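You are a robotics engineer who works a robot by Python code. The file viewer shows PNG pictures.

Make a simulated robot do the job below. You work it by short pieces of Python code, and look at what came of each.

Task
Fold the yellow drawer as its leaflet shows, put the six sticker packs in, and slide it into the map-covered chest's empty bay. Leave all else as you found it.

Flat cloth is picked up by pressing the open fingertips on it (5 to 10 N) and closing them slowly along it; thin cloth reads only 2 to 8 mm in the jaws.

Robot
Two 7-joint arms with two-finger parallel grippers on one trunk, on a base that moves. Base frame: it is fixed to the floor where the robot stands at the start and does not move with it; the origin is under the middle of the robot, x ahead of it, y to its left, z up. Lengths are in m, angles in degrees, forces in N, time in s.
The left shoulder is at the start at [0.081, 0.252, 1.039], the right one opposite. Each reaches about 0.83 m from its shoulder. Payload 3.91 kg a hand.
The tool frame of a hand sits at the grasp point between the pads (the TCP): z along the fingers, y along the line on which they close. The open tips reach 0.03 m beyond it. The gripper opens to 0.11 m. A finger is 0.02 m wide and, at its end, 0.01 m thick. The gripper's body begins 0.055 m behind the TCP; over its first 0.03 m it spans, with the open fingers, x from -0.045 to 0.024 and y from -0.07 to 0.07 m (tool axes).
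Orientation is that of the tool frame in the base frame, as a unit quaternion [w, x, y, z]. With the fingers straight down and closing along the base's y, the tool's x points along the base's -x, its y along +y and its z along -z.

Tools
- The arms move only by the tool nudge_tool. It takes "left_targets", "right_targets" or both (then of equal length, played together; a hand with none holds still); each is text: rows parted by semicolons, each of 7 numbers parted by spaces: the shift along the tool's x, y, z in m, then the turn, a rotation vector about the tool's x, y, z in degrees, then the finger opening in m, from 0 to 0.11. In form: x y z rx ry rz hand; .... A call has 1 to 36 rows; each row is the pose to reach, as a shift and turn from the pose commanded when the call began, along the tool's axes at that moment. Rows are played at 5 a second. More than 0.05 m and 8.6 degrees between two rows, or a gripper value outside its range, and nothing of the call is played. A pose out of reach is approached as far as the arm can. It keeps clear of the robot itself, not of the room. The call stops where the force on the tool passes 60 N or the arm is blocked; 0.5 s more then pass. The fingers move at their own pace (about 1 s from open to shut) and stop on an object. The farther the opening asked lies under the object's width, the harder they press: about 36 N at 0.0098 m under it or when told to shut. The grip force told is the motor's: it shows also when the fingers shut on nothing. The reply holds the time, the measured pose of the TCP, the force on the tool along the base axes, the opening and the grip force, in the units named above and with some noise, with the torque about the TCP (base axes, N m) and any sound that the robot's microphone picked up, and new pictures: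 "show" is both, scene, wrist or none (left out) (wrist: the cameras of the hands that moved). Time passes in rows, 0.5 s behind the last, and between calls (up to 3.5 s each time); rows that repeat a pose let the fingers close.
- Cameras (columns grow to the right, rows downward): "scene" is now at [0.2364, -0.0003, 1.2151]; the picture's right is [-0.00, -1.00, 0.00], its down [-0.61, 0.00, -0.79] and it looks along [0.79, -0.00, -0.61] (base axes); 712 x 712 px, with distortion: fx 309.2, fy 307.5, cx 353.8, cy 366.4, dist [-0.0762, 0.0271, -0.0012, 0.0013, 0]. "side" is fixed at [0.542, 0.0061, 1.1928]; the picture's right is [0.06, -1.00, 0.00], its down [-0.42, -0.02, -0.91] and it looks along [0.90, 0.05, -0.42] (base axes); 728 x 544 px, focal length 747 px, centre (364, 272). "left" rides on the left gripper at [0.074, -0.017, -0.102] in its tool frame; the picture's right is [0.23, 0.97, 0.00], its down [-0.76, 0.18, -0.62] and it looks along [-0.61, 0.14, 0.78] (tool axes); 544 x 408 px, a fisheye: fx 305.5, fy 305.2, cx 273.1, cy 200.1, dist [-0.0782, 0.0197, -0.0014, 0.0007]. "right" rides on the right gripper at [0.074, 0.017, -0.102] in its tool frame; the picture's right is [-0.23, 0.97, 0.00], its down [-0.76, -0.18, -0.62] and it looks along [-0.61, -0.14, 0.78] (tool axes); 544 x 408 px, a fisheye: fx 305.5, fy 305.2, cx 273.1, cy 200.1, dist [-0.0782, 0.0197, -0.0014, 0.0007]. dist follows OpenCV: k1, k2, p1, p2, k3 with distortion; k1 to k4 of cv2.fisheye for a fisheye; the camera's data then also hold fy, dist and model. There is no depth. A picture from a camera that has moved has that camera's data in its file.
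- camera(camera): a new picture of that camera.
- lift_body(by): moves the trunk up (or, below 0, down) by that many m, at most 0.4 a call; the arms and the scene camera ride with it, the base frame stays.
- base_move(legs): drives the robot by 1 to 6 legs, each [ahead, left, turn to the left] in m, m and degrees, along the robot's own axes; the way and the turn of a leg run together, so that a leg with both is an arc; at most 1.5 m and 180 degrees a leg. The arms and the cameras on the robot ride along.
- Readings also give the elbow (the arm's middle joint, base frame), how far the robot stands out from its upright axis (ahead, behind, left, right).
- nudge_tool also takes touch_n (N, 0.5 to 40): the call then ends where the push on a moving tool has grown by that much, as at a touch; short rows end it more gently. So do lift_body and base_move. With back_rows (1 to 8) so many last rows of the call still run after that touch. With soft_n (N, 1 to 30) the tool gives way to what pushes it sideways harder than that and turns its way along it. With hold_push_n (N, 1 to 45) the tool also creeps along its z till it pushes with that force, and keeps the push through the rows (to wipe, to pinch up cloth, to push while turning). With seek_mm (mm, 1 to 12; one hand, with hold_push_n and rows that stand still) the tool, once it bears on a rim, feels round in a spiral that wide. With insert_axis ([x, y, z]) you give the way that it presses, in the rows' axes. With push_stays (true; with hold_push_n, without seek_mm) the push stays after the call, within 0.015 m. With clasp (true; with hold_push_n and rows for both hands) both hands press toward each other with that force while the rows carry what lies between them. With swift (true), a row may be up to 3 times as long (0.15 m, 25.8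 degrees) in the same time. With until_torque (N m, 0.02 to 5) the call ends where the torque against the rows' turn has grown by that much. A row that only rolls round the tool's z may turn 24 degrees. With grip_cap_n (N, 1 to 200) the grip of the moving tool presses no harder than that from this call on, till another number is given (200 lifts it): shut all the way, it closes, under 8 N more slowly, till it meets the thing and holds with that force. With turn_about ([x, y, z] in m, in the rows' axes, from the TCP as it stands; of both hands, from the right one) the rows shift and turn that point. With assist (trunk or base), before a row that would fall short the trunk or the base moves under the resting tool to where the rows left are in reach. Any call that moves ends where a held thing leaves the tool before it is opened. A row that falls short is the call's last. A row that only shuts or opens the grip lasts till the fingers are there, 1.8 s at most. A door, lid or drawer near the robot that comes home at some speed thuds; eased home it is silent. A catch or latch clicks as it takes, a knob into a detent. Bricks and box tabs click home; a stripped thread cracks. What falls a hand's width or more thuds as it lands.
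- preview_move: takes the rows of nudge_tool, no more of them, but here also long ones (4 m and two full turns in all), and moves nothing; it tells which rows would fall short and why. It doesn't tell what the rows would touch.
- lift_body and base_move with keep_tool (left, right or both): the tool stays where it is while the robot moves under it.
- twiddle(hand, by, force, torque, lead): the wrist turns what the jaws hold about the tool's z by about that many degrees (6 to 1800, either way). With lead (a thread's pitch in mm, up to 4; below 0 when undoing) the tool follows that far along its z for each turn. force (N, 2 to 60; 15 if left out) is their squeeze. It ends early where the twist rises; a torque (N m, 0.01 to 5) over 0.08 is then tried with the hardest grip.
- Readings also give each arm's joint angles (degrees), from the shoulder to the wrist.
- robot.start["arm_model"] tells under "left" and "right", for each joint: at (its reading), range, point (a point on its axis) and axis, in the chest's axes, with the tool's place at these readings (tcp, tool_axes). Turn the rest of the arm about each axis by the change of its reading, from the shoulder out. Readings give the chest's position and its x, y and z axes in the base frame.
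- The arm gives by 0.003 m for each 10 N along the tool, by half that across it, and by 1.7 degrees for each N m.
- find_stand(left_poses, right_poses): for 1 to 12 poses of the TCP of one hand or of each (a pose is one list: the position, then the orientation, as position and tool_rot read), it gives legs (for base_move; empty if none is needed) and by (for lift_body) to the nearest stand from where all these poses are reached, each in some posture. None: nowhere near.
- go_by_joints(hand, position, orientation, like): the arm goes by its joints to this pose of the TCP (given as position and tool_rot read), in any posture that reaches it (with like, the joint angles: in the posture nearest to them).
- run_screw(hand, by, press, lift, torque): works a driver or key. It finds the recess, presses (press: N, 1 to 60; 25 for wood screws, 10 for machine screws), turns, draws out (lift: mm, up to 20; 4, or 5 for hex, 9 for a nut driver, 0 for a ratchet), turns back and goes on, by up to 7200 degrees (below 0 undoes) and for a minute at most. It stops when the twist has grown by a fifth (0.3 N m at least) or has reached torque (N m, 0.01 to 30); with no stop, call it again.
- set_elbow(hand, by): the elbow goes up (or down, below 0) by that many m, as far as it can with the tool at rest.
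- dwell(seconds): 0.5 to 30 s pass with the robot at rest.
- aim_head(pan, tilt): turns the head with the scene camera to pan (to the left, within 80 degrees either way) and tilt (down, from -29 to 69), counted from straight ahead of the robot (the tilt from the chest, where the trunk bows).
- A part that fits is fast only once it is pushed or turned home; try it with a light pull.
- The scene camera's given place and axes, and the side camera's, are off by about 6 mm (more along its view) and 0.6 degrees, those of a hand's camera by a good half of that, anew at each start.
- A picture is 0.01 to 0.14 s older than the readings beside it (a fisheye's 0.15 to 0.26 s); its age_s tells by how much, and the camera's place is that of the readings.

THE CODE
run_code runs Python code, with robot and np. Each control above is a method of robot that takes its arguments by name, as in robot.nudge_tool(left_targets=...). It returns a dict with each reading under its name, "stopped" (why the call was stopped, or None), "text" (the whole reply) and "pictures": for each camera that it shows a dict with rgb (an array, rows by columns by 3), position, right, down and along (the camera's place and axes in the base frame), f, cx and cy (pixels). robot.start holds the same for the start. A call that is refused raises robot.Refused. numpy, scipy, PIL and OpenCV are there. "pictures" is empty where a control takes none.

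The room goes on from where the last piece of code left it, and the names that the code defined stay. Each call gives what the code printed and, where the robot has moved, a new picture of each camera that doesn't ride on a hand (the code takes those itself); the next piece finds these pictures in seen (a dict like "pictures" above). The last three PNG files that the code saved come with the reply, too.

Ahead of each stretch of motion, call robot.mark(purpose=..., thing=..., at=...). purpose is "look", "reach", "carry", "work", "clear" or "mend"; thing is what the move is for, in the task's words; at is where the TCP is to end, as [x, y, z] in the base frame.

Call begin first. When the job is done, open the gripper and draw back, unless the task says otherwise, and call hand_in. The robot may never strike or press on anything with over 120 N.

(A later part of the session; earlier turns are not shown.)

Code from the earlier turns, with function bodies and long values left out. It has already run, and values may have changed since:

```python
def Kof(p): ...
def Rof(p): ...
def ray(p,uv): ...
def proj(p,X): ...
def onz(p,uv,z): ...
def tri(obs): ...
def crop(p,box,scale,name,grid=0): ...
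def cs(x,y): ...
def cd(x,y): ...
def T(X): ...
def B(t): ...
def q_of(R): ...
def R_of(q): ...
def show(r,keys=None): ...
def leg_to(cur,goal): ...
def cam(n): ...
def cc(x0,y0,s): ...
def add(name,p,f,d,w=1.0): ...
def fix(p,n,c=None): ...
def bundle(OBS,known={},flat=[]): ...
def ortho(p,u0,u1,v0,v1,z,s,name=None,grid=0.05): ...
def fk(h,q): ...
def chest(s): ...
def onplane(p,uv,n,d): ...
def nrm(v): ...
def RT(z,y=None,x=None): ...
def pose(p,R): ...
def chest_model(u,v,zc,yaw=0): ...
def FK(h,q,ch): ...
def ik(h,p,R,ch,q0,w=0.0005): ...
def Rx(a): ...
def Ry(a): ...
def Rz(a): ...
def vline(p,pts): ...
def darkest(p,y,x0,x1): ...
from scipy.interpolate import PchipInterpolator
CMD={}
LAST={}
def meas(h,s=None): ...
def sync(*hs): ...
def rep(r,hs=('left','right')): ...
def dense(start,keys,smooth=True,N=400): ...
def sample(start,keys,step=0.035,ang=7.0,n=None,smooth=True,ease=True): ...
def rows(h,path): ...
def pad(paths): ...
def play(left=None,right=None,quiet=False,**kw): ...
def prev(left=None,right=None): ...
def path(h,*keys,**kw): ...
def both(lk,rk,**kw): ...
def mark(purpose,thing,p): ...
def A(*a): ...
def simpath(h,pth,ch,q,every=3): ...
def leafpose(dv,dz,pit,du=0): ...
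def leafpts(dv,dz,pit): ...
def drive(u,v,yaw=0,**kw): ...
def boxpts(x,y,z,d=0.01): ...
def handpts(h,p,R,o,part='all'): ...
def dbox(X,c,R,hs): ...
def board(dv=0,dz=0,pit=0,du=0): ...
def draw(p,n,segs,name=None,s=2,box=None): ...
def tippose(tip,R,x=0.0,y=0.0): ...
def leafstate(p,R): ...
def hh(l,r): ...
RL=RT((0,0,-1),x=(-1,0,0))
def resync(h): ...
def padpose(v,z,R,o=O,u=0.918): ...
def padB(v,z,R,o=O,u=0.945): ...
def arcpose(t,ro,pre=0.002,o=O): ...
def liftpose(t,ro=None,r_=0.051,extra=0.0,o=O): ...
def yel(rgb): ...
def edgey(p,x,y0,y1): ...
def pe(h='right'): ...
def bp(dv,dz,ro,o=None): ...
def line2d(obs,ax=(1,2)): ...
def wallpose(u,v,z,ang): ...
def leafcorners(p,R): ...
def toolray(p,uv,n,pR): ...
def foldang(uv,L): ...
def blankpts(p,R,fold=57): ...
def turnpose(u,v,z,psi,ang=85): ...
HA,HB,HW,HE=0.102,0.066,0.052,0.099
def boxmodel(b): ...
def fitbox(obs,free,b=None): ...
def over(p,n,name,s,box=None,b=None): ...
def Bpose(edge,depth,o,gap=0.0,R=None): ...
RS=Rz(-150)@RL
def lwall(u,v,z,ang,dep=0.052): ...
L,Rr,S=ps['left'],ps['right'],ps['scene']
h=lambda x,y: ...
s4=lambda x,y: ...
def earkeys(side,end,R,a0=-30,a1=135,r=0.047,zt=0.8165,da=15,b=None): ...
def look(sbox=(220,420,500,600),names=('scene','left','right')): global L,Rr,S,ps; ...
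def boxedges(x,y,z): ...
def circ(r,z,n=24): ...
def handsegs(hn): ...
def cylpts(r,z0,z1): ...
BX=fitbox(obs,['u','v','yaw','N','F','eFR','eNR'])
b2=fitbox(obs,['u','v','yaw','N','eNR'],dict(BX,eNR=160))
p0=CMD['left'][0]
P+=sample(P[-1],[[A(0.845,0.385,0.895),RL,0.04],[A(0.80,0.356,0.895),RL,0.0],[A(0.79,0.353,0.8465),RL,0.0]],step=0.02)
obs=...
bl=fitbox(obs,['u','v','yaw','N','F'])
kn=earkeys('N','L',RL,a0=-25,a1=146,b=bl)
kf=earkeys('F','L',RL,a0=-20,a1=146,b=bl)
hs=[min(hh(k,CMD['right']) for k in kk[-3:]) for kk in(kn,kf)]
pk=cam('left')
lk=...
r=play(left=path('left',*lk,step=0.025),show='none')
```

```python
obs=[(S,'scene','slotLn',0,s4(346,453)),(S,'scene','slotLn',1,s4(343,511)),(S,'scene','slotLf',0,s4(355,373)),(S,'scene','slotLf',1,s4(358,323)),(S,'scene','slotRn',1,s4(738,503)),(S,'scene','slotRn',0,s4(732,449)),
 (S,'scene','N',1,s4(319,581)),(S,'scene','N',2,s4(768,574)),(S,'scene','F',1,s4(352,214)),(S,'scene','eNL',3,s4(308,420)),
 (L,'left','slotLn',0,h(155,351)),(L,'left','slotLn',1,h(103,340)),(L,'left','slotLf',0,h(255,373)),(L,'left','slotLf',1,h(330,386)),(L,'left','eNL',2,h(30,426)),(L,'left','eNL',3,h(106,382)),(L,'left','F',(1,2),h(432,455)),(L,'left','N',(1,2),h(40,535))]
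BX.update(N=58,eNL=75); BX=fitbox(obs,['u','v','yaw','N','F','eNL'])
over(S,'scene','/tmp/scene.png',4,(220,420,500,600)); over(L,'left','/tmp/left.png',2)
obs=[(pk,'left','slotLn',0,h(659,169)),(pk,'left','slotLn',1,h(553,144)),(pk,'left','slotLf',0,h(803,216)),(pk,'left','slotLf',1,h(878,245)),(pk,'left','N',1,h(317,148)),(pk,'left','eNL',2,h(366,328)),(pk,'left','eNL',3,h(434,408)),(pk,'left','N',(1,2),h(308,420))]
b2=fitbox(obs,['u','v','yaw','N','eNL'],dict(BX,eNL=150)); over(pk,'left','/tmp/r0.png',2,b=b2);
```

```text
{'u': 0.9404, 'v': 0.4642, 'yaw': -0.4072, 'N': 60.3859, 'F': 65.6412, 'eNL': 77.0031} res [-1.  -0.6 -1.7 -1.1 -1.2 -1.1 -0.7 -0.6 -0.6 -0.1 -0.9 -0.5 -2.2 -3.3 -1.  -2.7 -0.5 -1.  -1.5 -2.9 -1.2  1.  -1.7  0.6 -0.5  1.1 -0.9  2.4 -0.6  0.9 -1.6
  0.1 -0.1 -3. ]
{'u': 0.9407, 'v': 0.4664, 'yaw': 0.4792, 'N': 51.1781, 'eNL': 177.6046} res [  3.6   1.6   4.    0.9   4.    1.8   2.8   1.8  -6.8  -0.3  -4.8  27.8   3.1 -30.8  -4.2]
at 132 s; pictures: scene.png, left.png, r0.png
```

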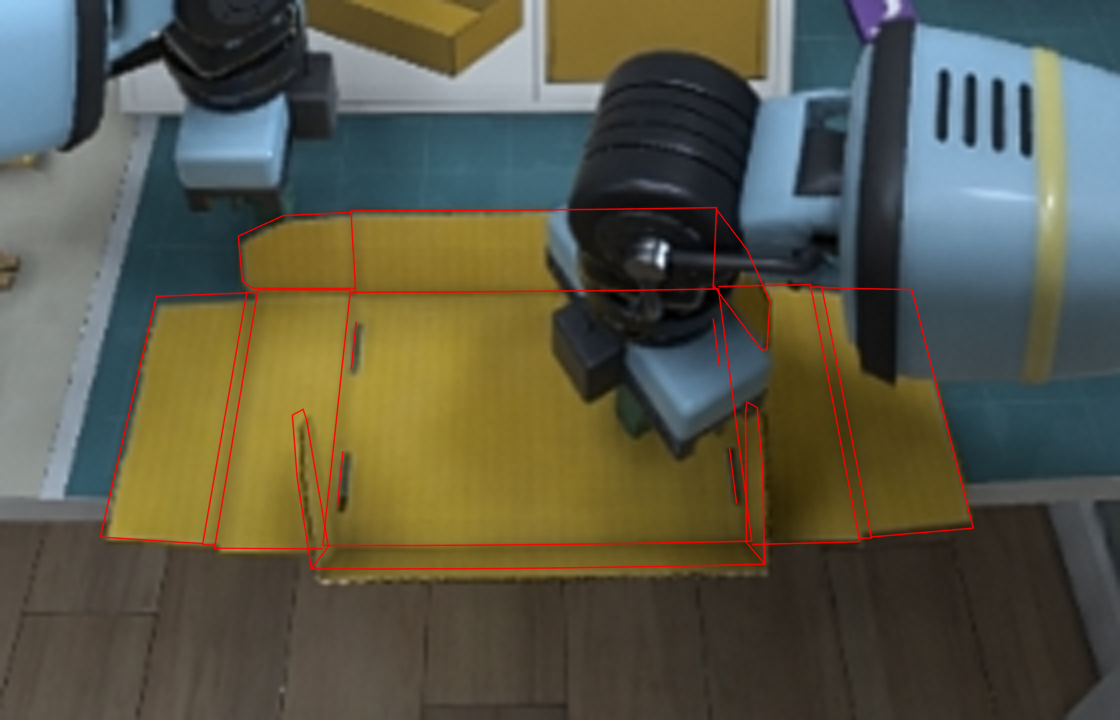

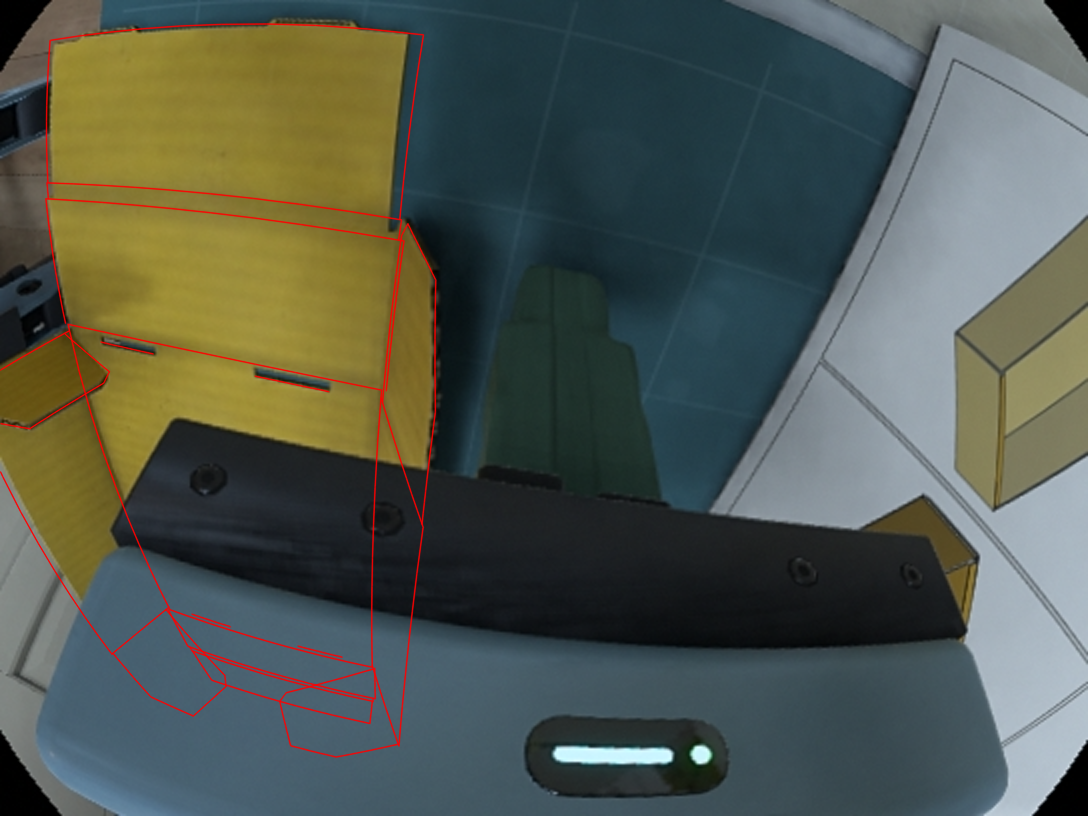

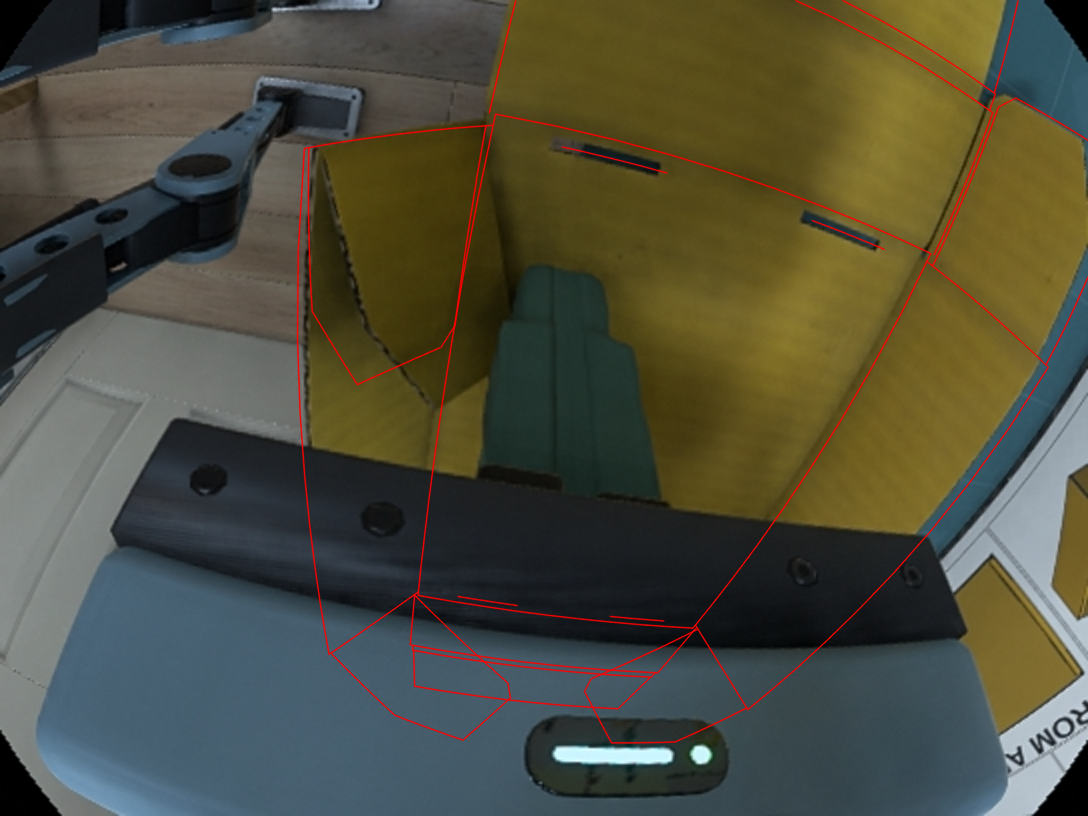

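```python
BX.update(u=0.9405,v=0.4635,yaw=0.0,N=58,F=66)
def scoop(end,th,lam=45,r=0.082,ov=0.016,b=None,back=0.0,R0=None):
    b=b or BX; sa=1 if end=='R' else -1; R=Rx(lam)@(RL if R0 is None else R0); t=np.radians(th)
    d=A(sa*np.cos(t),0,np.sin(t)); n=A(sa*np.sin(t),0,-np.cos(t))
    K=A(b['u']+sa*HA,b['v']-0.0638,0.8031)+r*d+0.001*n+A(sa*0.01,0,0)
    z=R[:,2]; up=A(0,np.cos(np.radians(lam)),np.sin(np.radians(lam)))
    tip=K+z*(ov/np.sin(np.radians(lam))-back)-0.011*up
    return [tip-0.03*z,R,0.0]
k0=scoop('L',-3); print(k0[0],k0[1][:,2],'front corner',k0[0]+k0[1]@A(0,0.011,0.03))
kf=earkeys('F','L',RL,a0=-20,a1=140)
tr=[[A(0.882,0.478,0.856),RL,0.0],[A(0.868,0.455,0.905),Rx(5)@RL,0.0],[A(0.81,0.40,0.908),Rx(25)@RL,0.0],scoop('L',12,back=0.05),scoop('L',-3,back=0.025),k0]
lift=[scoop('L',t) for t in range(5,104,14)]
P1=path('left',*kf,step=0.012); P2=sample(P1[-1],tr,step=0.025); P3=sample(P2[-1],lift,step=0.012)
q=simpath('left',P1[::3]+P2+P3[::2],chest(LAST['r']),np.array(LAST['r']['left_joint angles']),2)
print(min(hh(k,CMD['right']) for k in P1[-3:]+P2[:6]+P3[-4:]))
prev(left=P1+P2+P3);
```

```text
[0.7467 0.3867 0.7952] [ 0.      0.7071 -0.7071] front corner [0.7467 0.4157 0.7818]
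0 [0.794 0.568 0.846] [ 80.  22. -93.  71.  75. -74. -38.] el [0.58 0.36 1.13] wr [0.79 0.57 1.04] 0 0
2 [0.803 0.502 0.846] [ 79.  28. -95.  89.  70. -75. -26.] el [0.55 0.35 1.13] wr [0.8  0.5  1.04] 0 0
4 [0.865 0.489 0.846] [ 78.  20. -95.  86.  69. -77. -20.] el [0.6  0.36 1.12] wr [0.86 0.49 1.04] 0 0
6 [0.881 0.471 0.867] [ 79.  19. -95.  92.  68. -79. -14.] el [0.6  0.37 1.12] wr [0.88 0.47 1.06] 0 0
8 [0.866 0.453 0.905] [ 82.  24. -94. 104.  64. -82.  -7.] el [0.57 0.36 1.14] wr [0.87 0.43 1.09] 0 0
10 [0.833 0.42  0.908] [ 81.  32. -99. 121.  47. -84.   4.] el [0.53 0.34 1.14] wr [0.83 0.36 1.09] 0 0
12 [0.797 0.389 0.905] [  78.   39. -104.  132.   28.  -87.   11.] el [0.49 0.32 1.13] wr [0.8  0.3  1.07] 0 0
14 [0.765 0.363 0.882] [  72.   44. -112.  137.    8.  -88.   16.] el [0.47 0.29 1.11] wr [0.76 0.25 1.03] 0 0
16 [0.747 0.354 0.842] [  66.   45. -118.  132.  -10.  -87.   21.] el [0.46 0.27 1.09] wr [0.75 0.22 0.98] 0 0
18 [0.747 0.379 0.802] [  65.   42. -118.  122.  -10.  -80.   23.] el [0.47 0.27 1.08] wr [0.75 0.24 0.94] 0 0
20 [0.747 0.387 0.802] [  65.   42. -118.  121.  -10.  -79.   22.] el [0.48 0.27 1.08] wr [0.75 0.25 0.94] 0 0
22 [0.76  0.387 0.846] [  69.   42. -116.  128.   -5.  -84.   19.] el [0.48 0.28 1.09] wr [0.76 0.25 0.98] 0 0
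24 [0.795 0.387 0.875] [  70.   37. -112.  131.    0.  -91.   18.] el [0.5  0.3  1.09] wr [0.8  0.25 1.01] 0 0
26 [0.841 0.387 0.882] [  69.   28. -110.  127.    4.  -97.   18.] el [0.55 0.32 1.08] wr [0.84 0.25 1.02] 0 0
0.012523873286819134
preview 44 rows: every row is in reach
at 132 s; pictures: scene, side
```

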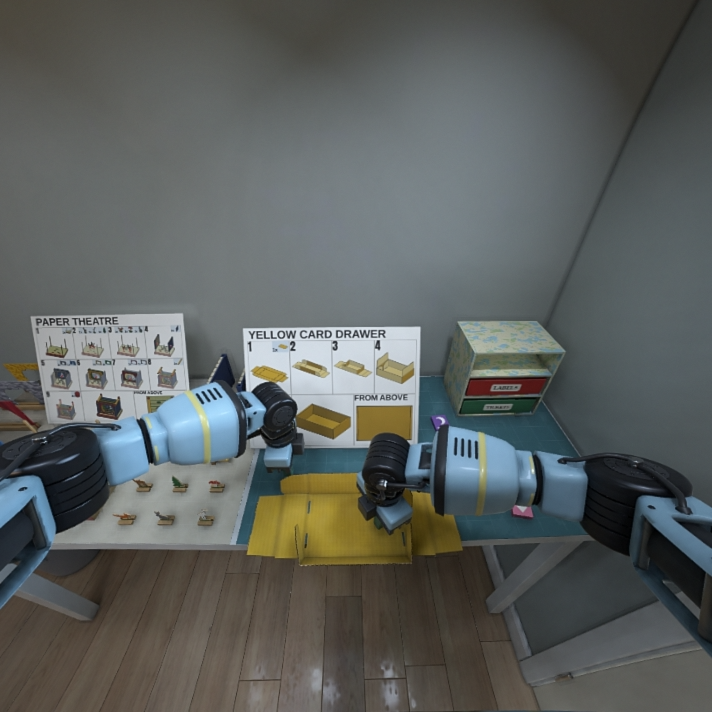

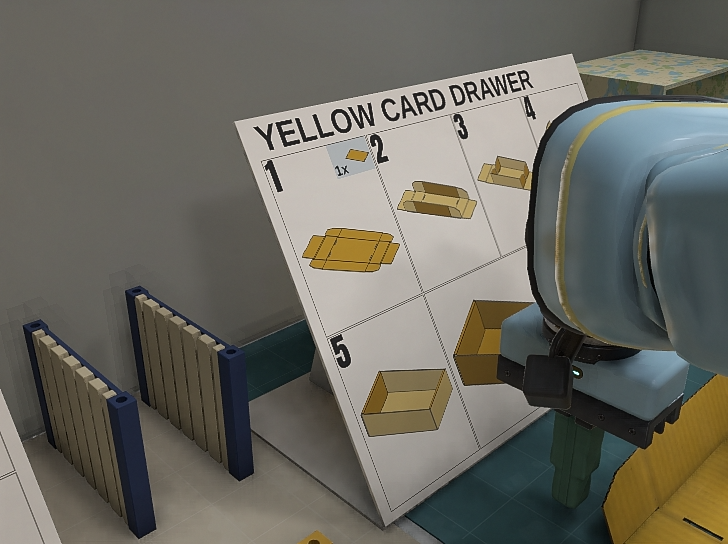

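```python
mark('work','yellow drawer: far left ear',kf[-1][0])
r=play(left=path('left',*kf,step=0.012),show='none')
tr[1][0][2]+=0.004; tr[2][0][2]+=0.004
mark('reach','yellow drawer: left end wall',k0[0])
r=play(left=path('left',*tr,step=0.025),show='none')
look(names=('scene','left'))
```

```text
t 135.6 stopped: None base [0.9324 0.0492] 0.1 chest z 1.2502
  left [0.8791 0.4994 0.8444] z [-0.   -0.01 -1.  ] y [-0.01  1.   -0.01] F [ 0.6 -0.8  0.1] M [-0.04  0.02 -0.01] open 0.0 grip 18.6 err [ 1.6  0.1 -2.1] 0.6 
     q [78.0, 16.5, -94.2, 81.6, 69.8, -76.9, -21.5] elbow [0.613 0.367 1.116]
  > left joints allow a turn about the tool's z of: [150.0, -120.0]
  > right_still pressing with 15
t 139.0 stopped: None base [0.9324 0.0492] 0.1 chest z 1.2506
  left [0.7486 0.3831 0.7939] z [-0.    0.71 -0.71] y [-0.    0.71  0.71] F [ 0.2 -0.5 -0.9] M [0.   0.03 0.02] open 0.0 grip 19.1 err [ 1.9 -3.6 -1.3] 0.2 
     q [65.6, 40.8, -119.7, 119.4, -9.7, -78.6, 24.5] elbow [0.478 0.276 1.082]
  > left joints allow a turn about the tool's z of: [220.0, -240.0]
  > right_still pressing with 15
at 139 s; pictures: scene, side, scene.png, left.png
```

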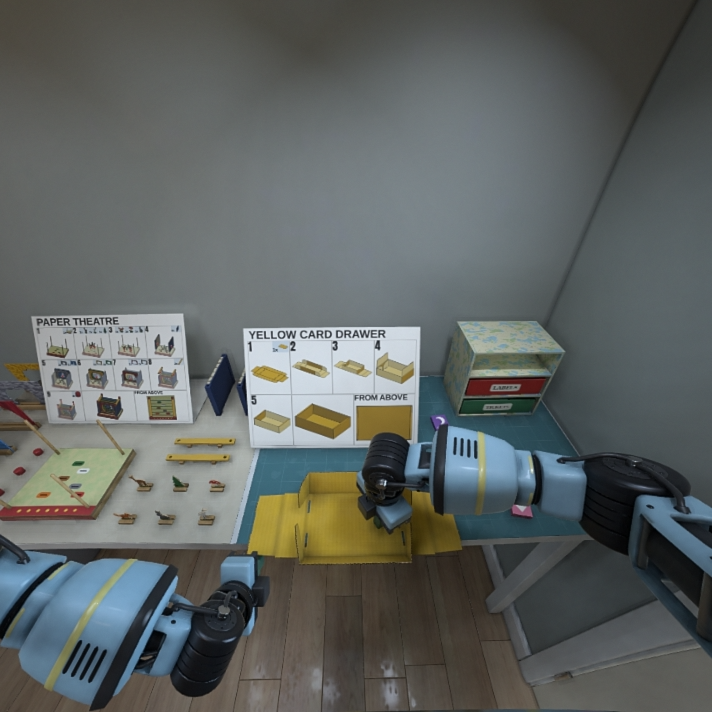

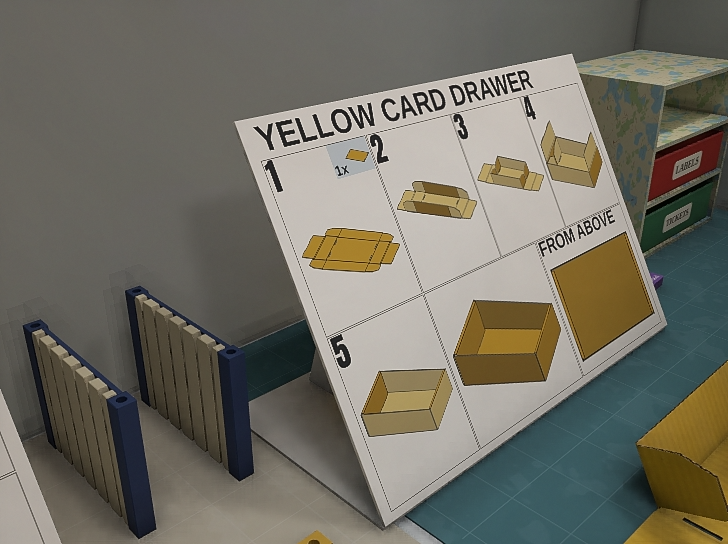

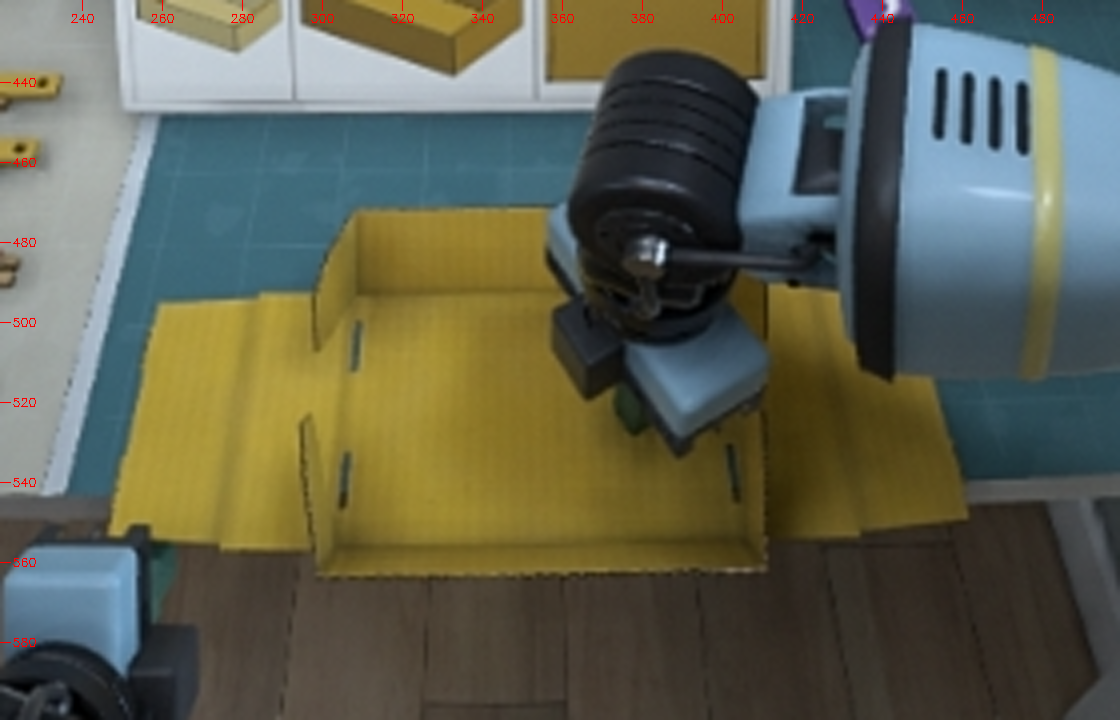

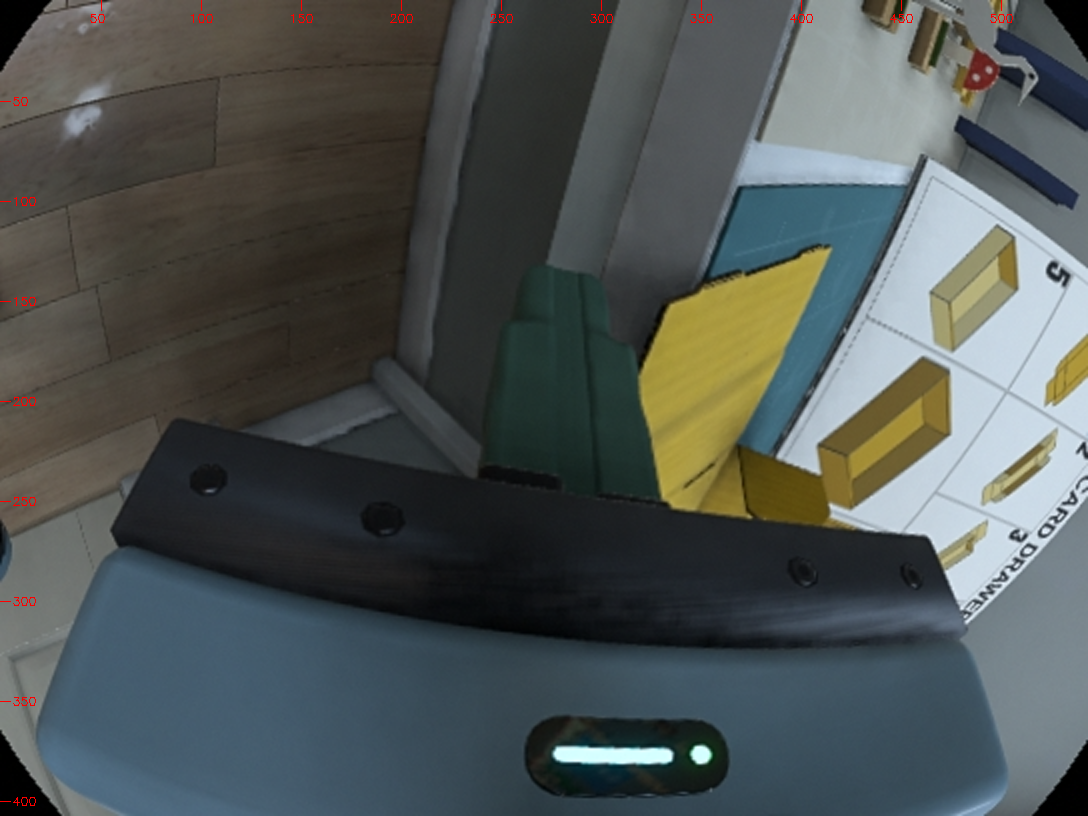

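```python
lift=[scoop('L',t,ov=o) for t,o in((6,.017),(16,.018),(28,.021),(42,.021),(56,.021),(70,.021),(84,.021),(100,.021))]
mark('work','yellow drawer: left end wall',lift[-1][0])
r=play(left=path('left',*lift,step=0.011),show='none')
print('right F',T(r['right_contact_force']))
look(names=('scene','left'))
```

```text
t 142.5 stopped: None base [0.9323 0.0491] 0.1 chest z 1.2507
  left [0.8415 0.3904 0.8773] z [-0.    0.7  -0.71] y [-0.    0.71  0.7 ] F [-1.9 -0.7 -0.7] M [-0.04  0.03  0.01] open 0.0 grip 19.3 err [-0.2 -1.3  0.8] 0.3 
     q [70.3, 27.9, -110.8, 126.1, 4.6, -95.3, 18.9] elbow [0.548 0.326 1.084]
  > left joints allow a turn about the tool's z of: [230.0, -220.0]
  > right_still pressing with 15
right F [ 2.1084 -0.367  15.1   ]
at 143 s; pictures: scene, side, scene.png, left.png
```

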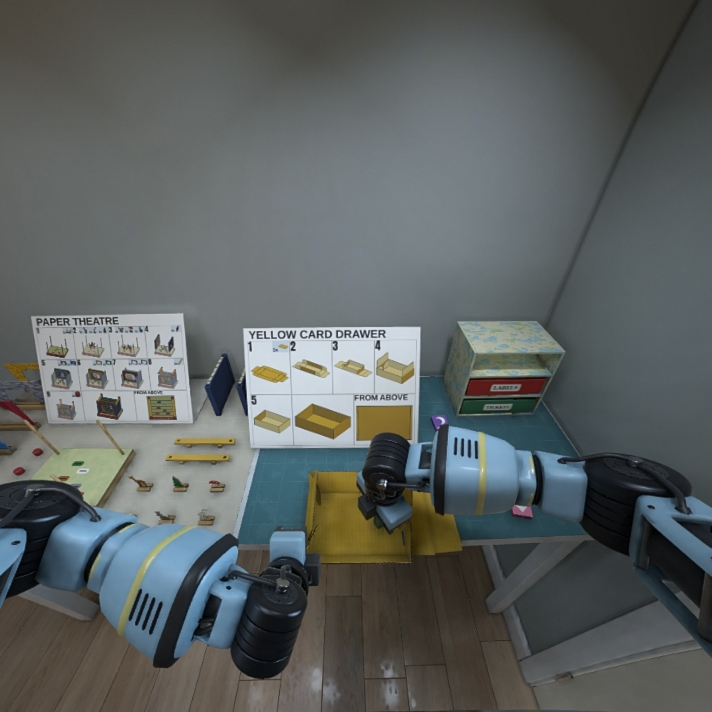

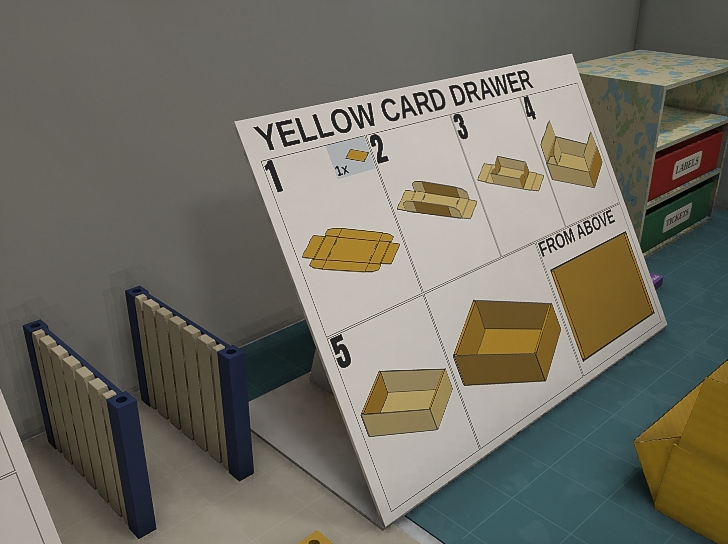

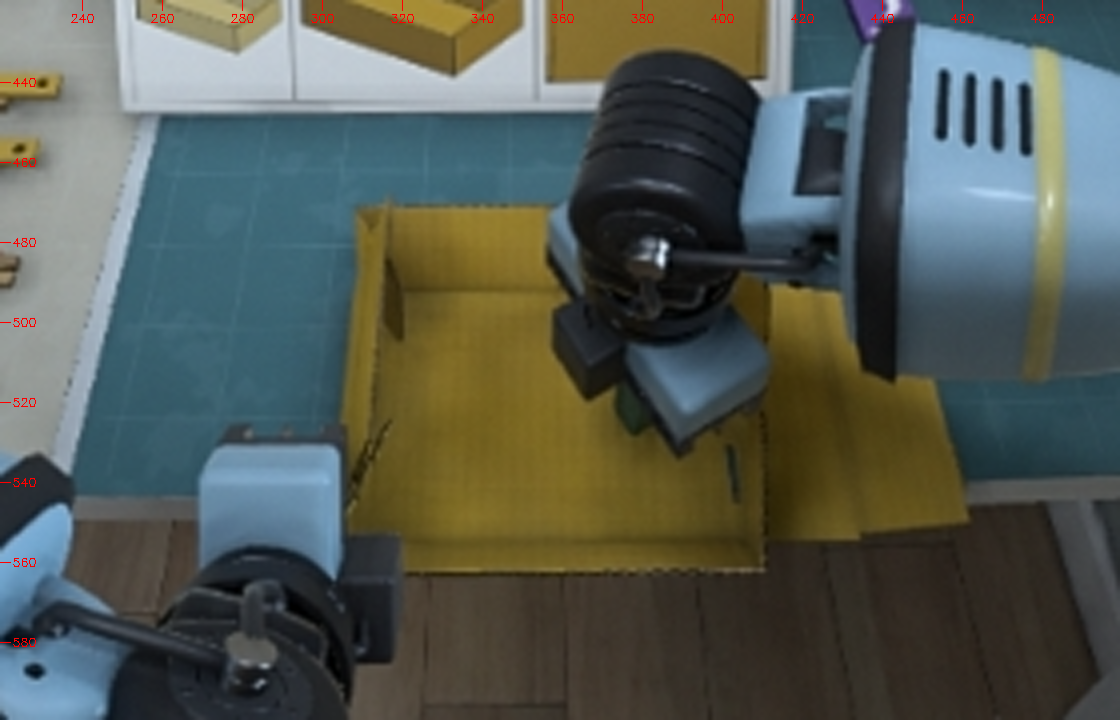

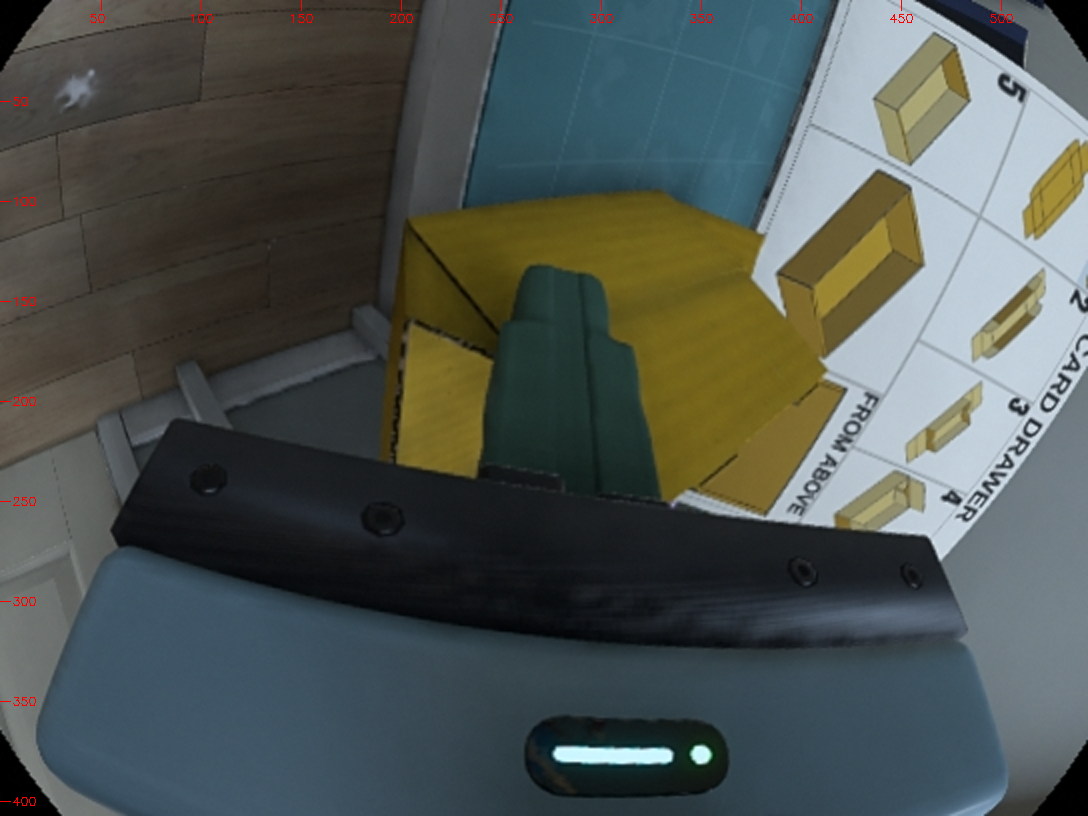

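```python
obs=[(S,'scene','slotRn',1,s4(737,501)),(S,'scene','slotRn',0,s4(731,446)),(S,'scene','N',2,s4(766,570)),(S,'scene','F',1,s4(357,208)),(S,'scene','iL',2,s4(391,200)),(S,'scene','iL',(1,2),s4(378,380)),(S,'scene','eFL',3,s4(404,340)),(S,'scene','eNL',3,s4(390,422)),
 (L,'left','oL',0,h(407,218)),(L,'left','oL',3,h(665,192)),(L,'left','oL',2,h(752,276)),(L,'left','iL',2,h(828,371)),(L,'left','N',1,h(409,319)),(L,'left','oL',(0,1),h(480,308))]
b2=fitbox(obs,['u','v','yaw','N','F','oL','sL','eFL','eNL'],dict(BX,oL=95,sL=10,eFL=105,eNL=105,F=72))
over(S,'scene','/tmp/scene.png',4,(220,420,500,600),b=b2); over(L,'left','/tmp/left.png',2,b=b2);
```

```text
{'u': 0.9386, 'v': 0.4649, 'yaw': -1.0446, 'N': 56.7218, 'F': 65.6501, 'oL': 104.8708, 'sL': 3.42, 'eFL': 122.4424, 'eNL': 119.8813} res [-1.5  0.2 -1.6  0.1 -2.   0.3 -1.9 -0.5 -0.6 -3.4  2.3 -0.  -0.   0.2 -0.2 -0.  -0.   1.4  0.6 -1.3 -1.8  1.5  4.5 -0.1  1.3 -0.2]
at 143 s; pictures: scene.png, left.png
```

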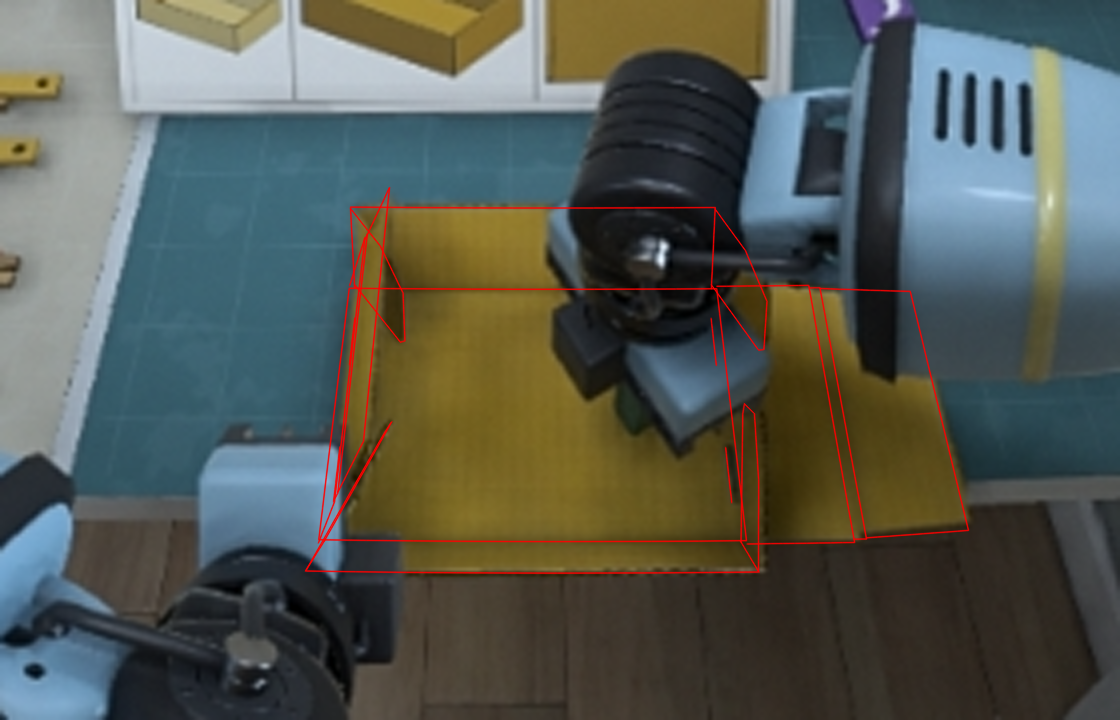

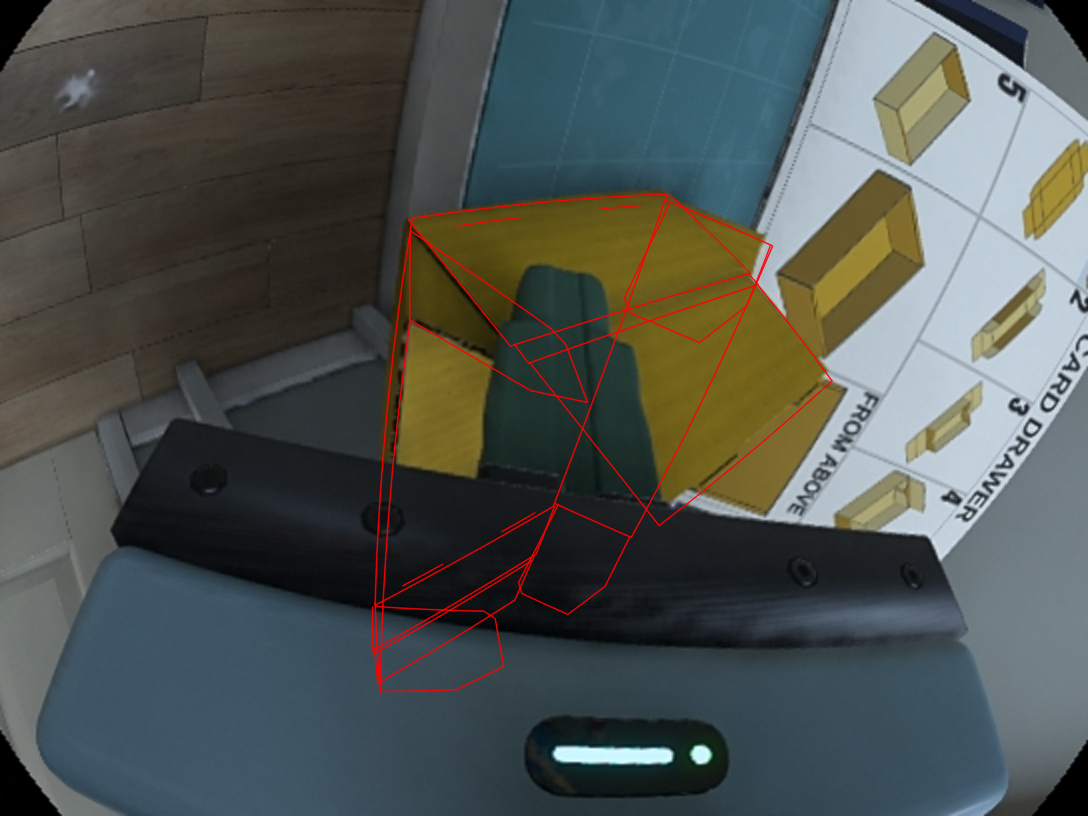

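```python
BX.update(u=0.940,v=0.464,yaw=-0.2,N=57,F=66)
RH=Rx(2)@RL
LH=[A(0.89,0.398-0.0017,0.852),RH,0.0]
p0,R0,_=CMD['left']
lk=[[p0-0.034*R0[:,2],R0,0.0],[A(0.872,0.383,0.906),Rx(26)@RL,0.06],[A(0.89,0.391,0.876),Rx(9)@RL,0.085],[LH[0],RH,0.075]]
PL=path('left',*lk,step=0.025)
print('left vs holder',min(hh(k,CMD['right']) for k in PL))
def innerC(phi):
    t=np.array([0,30,55,75,90,110,135,155,170,180]); a=np.array([.009,-.0105,-.025,-.035,-.041,-.046,-.042,-.032,-.023,-.016]); z=np.array([.0915,.0885,.0786,.0669,.0565,.0447,.030,.0195,.0146,.014])
    return float(PchipInterpolator(t,a)(phi)),float(PchipInterpolator(t,z)(phi))
def fpose(phi,lam,o,qb=None,pb=None,tilt=0,b=None,da=0,dz=0):
    b=b or BX; a,z=innerC(phi); R=Ry(-tilt)@Rx(lam)@RL
    if pb is None: pb=qb-o*np.cos(np.radians(lam))
    C=A(b['u']+HA+a+da,b['v']+pb,0.803+z+dz)
    return [C-R@A(0,-o/2,0.03),R,o]
k0=scoop('R',-3)
trR=[[A(1.0,0.46,0.875),Rz(12)@RS,0.0],[A(1.05,0.45,0.912),Rz(45)@RS,0.0],[A(1.115,0.41,0.905),Rx(18)@Rz(100)@RS,0.0],scoop('R',14,back=0.05),scoop('R',-3,back=0.025),k0]
liftR=[scoop('R',t,ov=o) for t,o in((6,.017),(16,.018),(28,.021),(42,.021),(56,.021),(70,.021),(86,.021))]
F1=[fpose(0,12,0.05,pb=-0.025,da=0.004,dz=-0.004),fpose(0,-18,0.11,pb=-0.003,da=0.002),fpose(30,-21,0.11,pb=-0.003),fpose(50,-22,0.11,pb=-0.003)]
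F2=[fpose(66,-22,0.076,qb=0.069)]
F3=[fpose(90,-13,0.076,qb=0.069),fpose(110,-4,0.076,qb=0.069),fpose(135,-3,0.076,qb=0.0685,tilt=3),fpose(155,-3,0.076,qb=0.068,tilt=7),fpose(170,-3,0.076,qb=0.0675,tilt=9),fpose(180,-3,0.076,qb=0.0675,tilt=9)]
q=np.array(LAST['r']['right_joint angles']); st=CMD['right']; allp=[]
for nm,ks in(('tr',trR),('lift',liftR),('F1',F1),('F2',F2),('F3',F3)):
    P=sample(st,ks,step=0.025); st=P[-1]; allp+=P; print(nm,len(P),'hh',round(min(hh(LH,k) for k in P),3)); q=simpath('right',P,chest(LAST['r']),q,5)
```

```text
left vs holder 0.025379281551115834
tr 27 hh 0.027
0 [0.994 0.461 0.847] [  73.   21.  -91.   93. -116.   81.  130.] el [1.28 0.35 1.1 ] wr [0.99 0.46 1.04] 0 0
5 [1.039 0.453 0.91 ] [  81.   30.  -92.  104. -109.   83.   98.] el [1.33 0.35 1.15] wr [1.04 0.45 1.1 ] 0 0
10 [1.086 0.434 0.91 ] [  85.   39.  -99.  117. -119.   80.   71.] el [1.37 0.33 1.17] wr [1.08 0.41 1.1 ] 0 0
15 [1.117 0.406 0.904] [  87.   47. -109.  129. -137.   76.   50.] el [1.41 0.3  1.18] wr [1.11 0.34 1.08] 0 0
20 [1.127 0.362 0.881] [ 102.   28. -146.  137. -163.   81.   61.] el [1.32 0.37 1.23] wr [1.11 0.25 1.04] 2 1
21 [1.129 0.356 0.873] [ 100.   25. -146.  136. -163.   85.   58.] el [1.31 0.37 1.22] wr [1.11 0.24 1.03] 7 4
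22 [1.131 0.352 0.862] [  98.   23. -146.  135. -163.   88.   53.] el [1.3  0.38 1.21] wr [1.1  0.24 1.01] 12 7
23 [1.133 0.355 0.845] [  95.   21. -146.  132. -163.   88.   50.] el [1.29 0.38 1.19] wr [1.09 0.24 1.  ] 16 10
24 [1.134 0.364 0.822] [  93.   21. -146.  127. -163.   85.   50.] el [1.29 0.38 1.18] wr [1.09 0.25 0.98] 17 11
25 [1.134 0.379 0.802] [  92.   20. -146.  121. -163.   81.   49.] el [1.28 0.37 1.17] wr [1.09 0.27 0.96] 16 11
26 [1.134 0.387 0.795] [  92.   20. -146.  119. -163.   79.   48.] el [1.28 0.37 1.17] wr [1.09 0.28 0.95] 16 11
lift 6 hh 0.028
0 [1.134 0.388 0.809] [  94.   21. -146.  121. -163.   80.   48.] el [1.29 0.38 1.18] wr [1.09 0.28 0.96] 15 11
1 [1.126 0.392 0.831] [  97.   21. -146.  125. -163.   81.   49.] el [1.29 0.38 1.2 ] wr [1.09 0.28 0.98] 13 9
2 [1.112 0.392 0.852] [  99.   20. -146.  128. -163.   82.   50.] el [1.28 0.38 1.21] wr [1.09 0.27 1.  ] 10 6
3 [1.093 0.392 0.867] [ 101.   17. -146.  129. -163.   84.   53.] el [1.26 0.39 1.22] wr [1.08 0.26 1.01] 6 4
4 [1.07  0.392 0.875] [ 101.   13. -146.  130. -163.   85.   55.] el [1.24 0.39 1.23] wr [1.06 0.26 1.01] 2 1
5 [1.059 0.392 0.877] [ 102.   11. -146.  129. -163.   85.   57.] el [1.23 0.39 1.23] wr [1.06 0.26 1.01] 0 0
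F1 12 hh 0.023
0 [1.058 0.399 0.886] [ 105.   13. -145.  130. -159.   79.   54.] el [1.24 0.39 1.25] wr [1.06 0.27 1.03] 0 0
5 [1.055 0.467 0.925] [ 118.   19. -137.  109.  -96.   46.   -1.] el [1.27 0.38 1.32] wr [1.05 0.44 1.11] 0 0
10 [1.028 0.523 0.898] [  99.   10. -122.   63.  -59.   75.  -46.] el [1.22 0.4  1.22] wr [1.03 0.59 1.08] 0 0
11 [1.02  0.523 0.891] [  97.    8. -122.   61.  -59.   76.  -47.] el [1.21 0.4  1.21] wr [1.02 0.59 1.07] 0 0
F2 2 hh 0.074
0 [1.015 0.516 0.89 ] [  98.    9. -122.   63.  -59.   75.  -45.] el [1.21 0.4  1.21] wr [1.02 0.59 1.07] 0 0
1 [1.011 0.509 0.889] [  98.    9. -122.   65.  -59.   74.  -44.] el [1.21 0.4  1.21] wr [1.01 0.58 1.07] 0 0
F3 6 hh 0.037
0 [1.007 0.507 0.885] [  99.    9. -123.   69.  -62.   70.  -41.] el [1.21 0.4  1.22] wr [1.01 0.57 1.07] 0 0
5 [1.022 0.495 0.845] [ 102.    6. -134.   81.  -80.   57.  -20.] el [1.2  0.4  1.24] wr [0.99 0.51 1.03] 0 0
at 143 s; pictures: none, as the robot has not moved
```

```python
def scoopE(th,mu=45,s0=0.024,vb=-0.0615,o=0.0,back=0.0,lam=0,r=None,b=None):
    # right end, hand leaning outward; near finger's pad plane at lateral vb
    b=b or BX; R=Ry(mu)@Rx(lam)@RL; t=np.radians(th); d=A(np.cos(t),0,np.sin(t)); n=A(np.sin(t),0,-np.cos(t))
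    H=A(b['u']+HA,b['v']+vb,0.803)
    if r is None: return [H+0.1055*d+0.001*n-R@A(0.0105,-o/2,0.03-s0+back),R,o]
    return [H+r*d+0.001*n-R@A(0.0105,-o/2,0.03),R,o]
k0=scoopE(-3)
trR=[[A(1.0,0.46,0.875),Rz(14)@RS,0.0],[A(1.055,0.45,0.912),Ry(5)@Rz(50)@RS,0.0],[A(1.14,0.425,0.905),Ry(22)@Rz(108)@RS,0.0],scoopE(4,back=0.05),scoopE(-3,back=0.025),k0]
liftR=[scoopE(8),scoopE(20),scoopE(33),scoopE(45),scoopE(58,mu=38,r=0.084,vb=-0.05,o=0.02),scoopE(72,mu=24,r=0.087,vb=-0.028,o=0.06,lam=-7),scoopE(86,mu=9,r=0.0905,vb=-0.008,o=0.10,lam=-15)]
F1=[fpose(10,-19,0.11,pb=-0.003,tilt=-2),fpose(30,-21,0.11,pb=-0.003),fpose(50,-22,0.11,pb=-0.003)]
q=np.array(LAST['r']['right_joint angles']); st=CMD['right']; allp=[]
for nm,ks in(('tr',trR),('lift',liftR),('F1',F1),('F2',F2),('F3',F3)):
    P=sample(st,ks,step=0.025); st=P[-1]; allp+=P; print(nm,len(P),'hh',round(min(hh(LH,k) for k in P),3)); q=simpath('right',P,chest(LAST['r']),q,4)
    if nm=='tr':
        X=np.vstack([handpts('right',*k) for k in P[8:]]); m=X[:,1]>0.419; print(' lowest over table',X[m][np.argmin(X[m][:,2])], 'max v below top',X[X[:,2]<0.804][:,1].max())
prev(right=allp);
```

```text
tr 27 hh 0.027
0 [0.994 0.461 0.847] [  73.   21.  -91.   92. -116.   81.  130.] el [1.28 0.35 1.1 ] wr [0.99 0.46 1.04] 0 0
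4 [1.021 0.457 0.899] [  79.   28.  -91.  102. -111.   81.  105.] el [1.32 0.35 1.13] wr [1.03 0.46 1.09] 0 0
8 [1.066 0.448 0.912] [  81.   39.  -91.  110. -108.   75.   75.] el [1.37 0.33 1.15] wr [1.09 0.44 1.1 ] 0 0
12 [1.105 0.437 0.91 ] [  80.   50.  -92.  115. -106.   65.   43.] el [1.42 0.29 1.16] wr [1.15 0.43 1.09] 0 0
16 [1.141 0.425 0.905] [ 78.  58. -92. 114. -97.  57.   5.] el [1.45 0.25 1.17] wr [1.21 0.42 1.08] 0 0
20 [1.18  0.409 0.881] [ 69.  68. -90. 111. -81.  43. -43.] el [1.48 0.2  1.17] wr [1.29 0.4  1.04] 0 0
24 [1.182 0.402 0.819] [ 56.  63. -84.  98. -62.  40. -87.] el [1.47 0.19 1.12] wr [1.32 0.4  0.95] 0 0
26 [1.159 0.402 0.793] [ 54.  58. -86.  95. -64.  37. -86.] el [1.45 0.2  1.1 ] wr [1.29 0.4  0.93] 0 0
 lowest over table [1.2339 0.4245 0.8032] max v below top 0.42450000000000004
lift 11 hh 0.113
0 [1.159 0.402 0.806] [ 56.  60. -86.  97. -65.  38. -84.] el [1.46 0.2  1.11] wr [1.29 0.4  0.94] 0 0
4 [1.119 0.414 0.886] [ 68.  61. -89. 110. -80.  41. -57.] el [1.46 0.22 1.14] wr [1.24 0.41 1.03] 0 0
8 [1.078 0.489 0.907] [ 84.  38. -93.  92. -85.  69. -41.] el [1.36 0.33 1.16] wr [1.13 0.52 1.08] 0 0
10 [1.062 0.512 0.907] [ 86.  28. -95.  80. -83.  78. -41.] el [1.31 0.36 1.17] wr [1.09 0.56 1.09] 0 0
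F1 4 hh 0.085
0 [1.059 0.518 0.907] [ 87.  25. -96.  76. -82.  81. -42.] el [1.3  0.37 1.17] wr [1.08 0.57 1.09] 0 0
3 [1.02  0.523 0.891] [ 86.  12. -98.  61. -81.  88. -43.] el [1.23 0.38 1.16] wr [1.02 0.59 1.07] 0 0
F2 2 hh 0.074
0 [1.015 0.516 0.89 ] [ 86.  13. -98.  63. -81.  87. -41.] el [1.23 0.38 1.16] wr [1.02 0.59 1.07] 0 0
1 [1.011 0.509 0.889] [ 86.  13. -98.  65. -81.  87. -39.] el [1.23 0.38 1.16] wr [1.01 0.58 1.07] 0 0
F3 6 hh 0.037
0 [1.007 0.507 0.885] [ 86.  14. -99.  69. -84.  84. -36.] el [1.24 0.38 1.16] wr [1.01 0.57 1.07] 0 0
4 [1.012 0.495 0.846] [  86.   15. -107.   80. -102.   77.  -20.] el [1.24 0.38 1.15] wr [0.98 0.51 1.03] 0 0
5 [1.022 0.495 0.845] [  86.   16. -107.   81. -102.   77.  -20.] el [1.25 0.38 1.16] wr [0.99 0.51 1.03] 0 0
preview 50 rows: every row is in reach
at 143 s; pictures: scene, side
```

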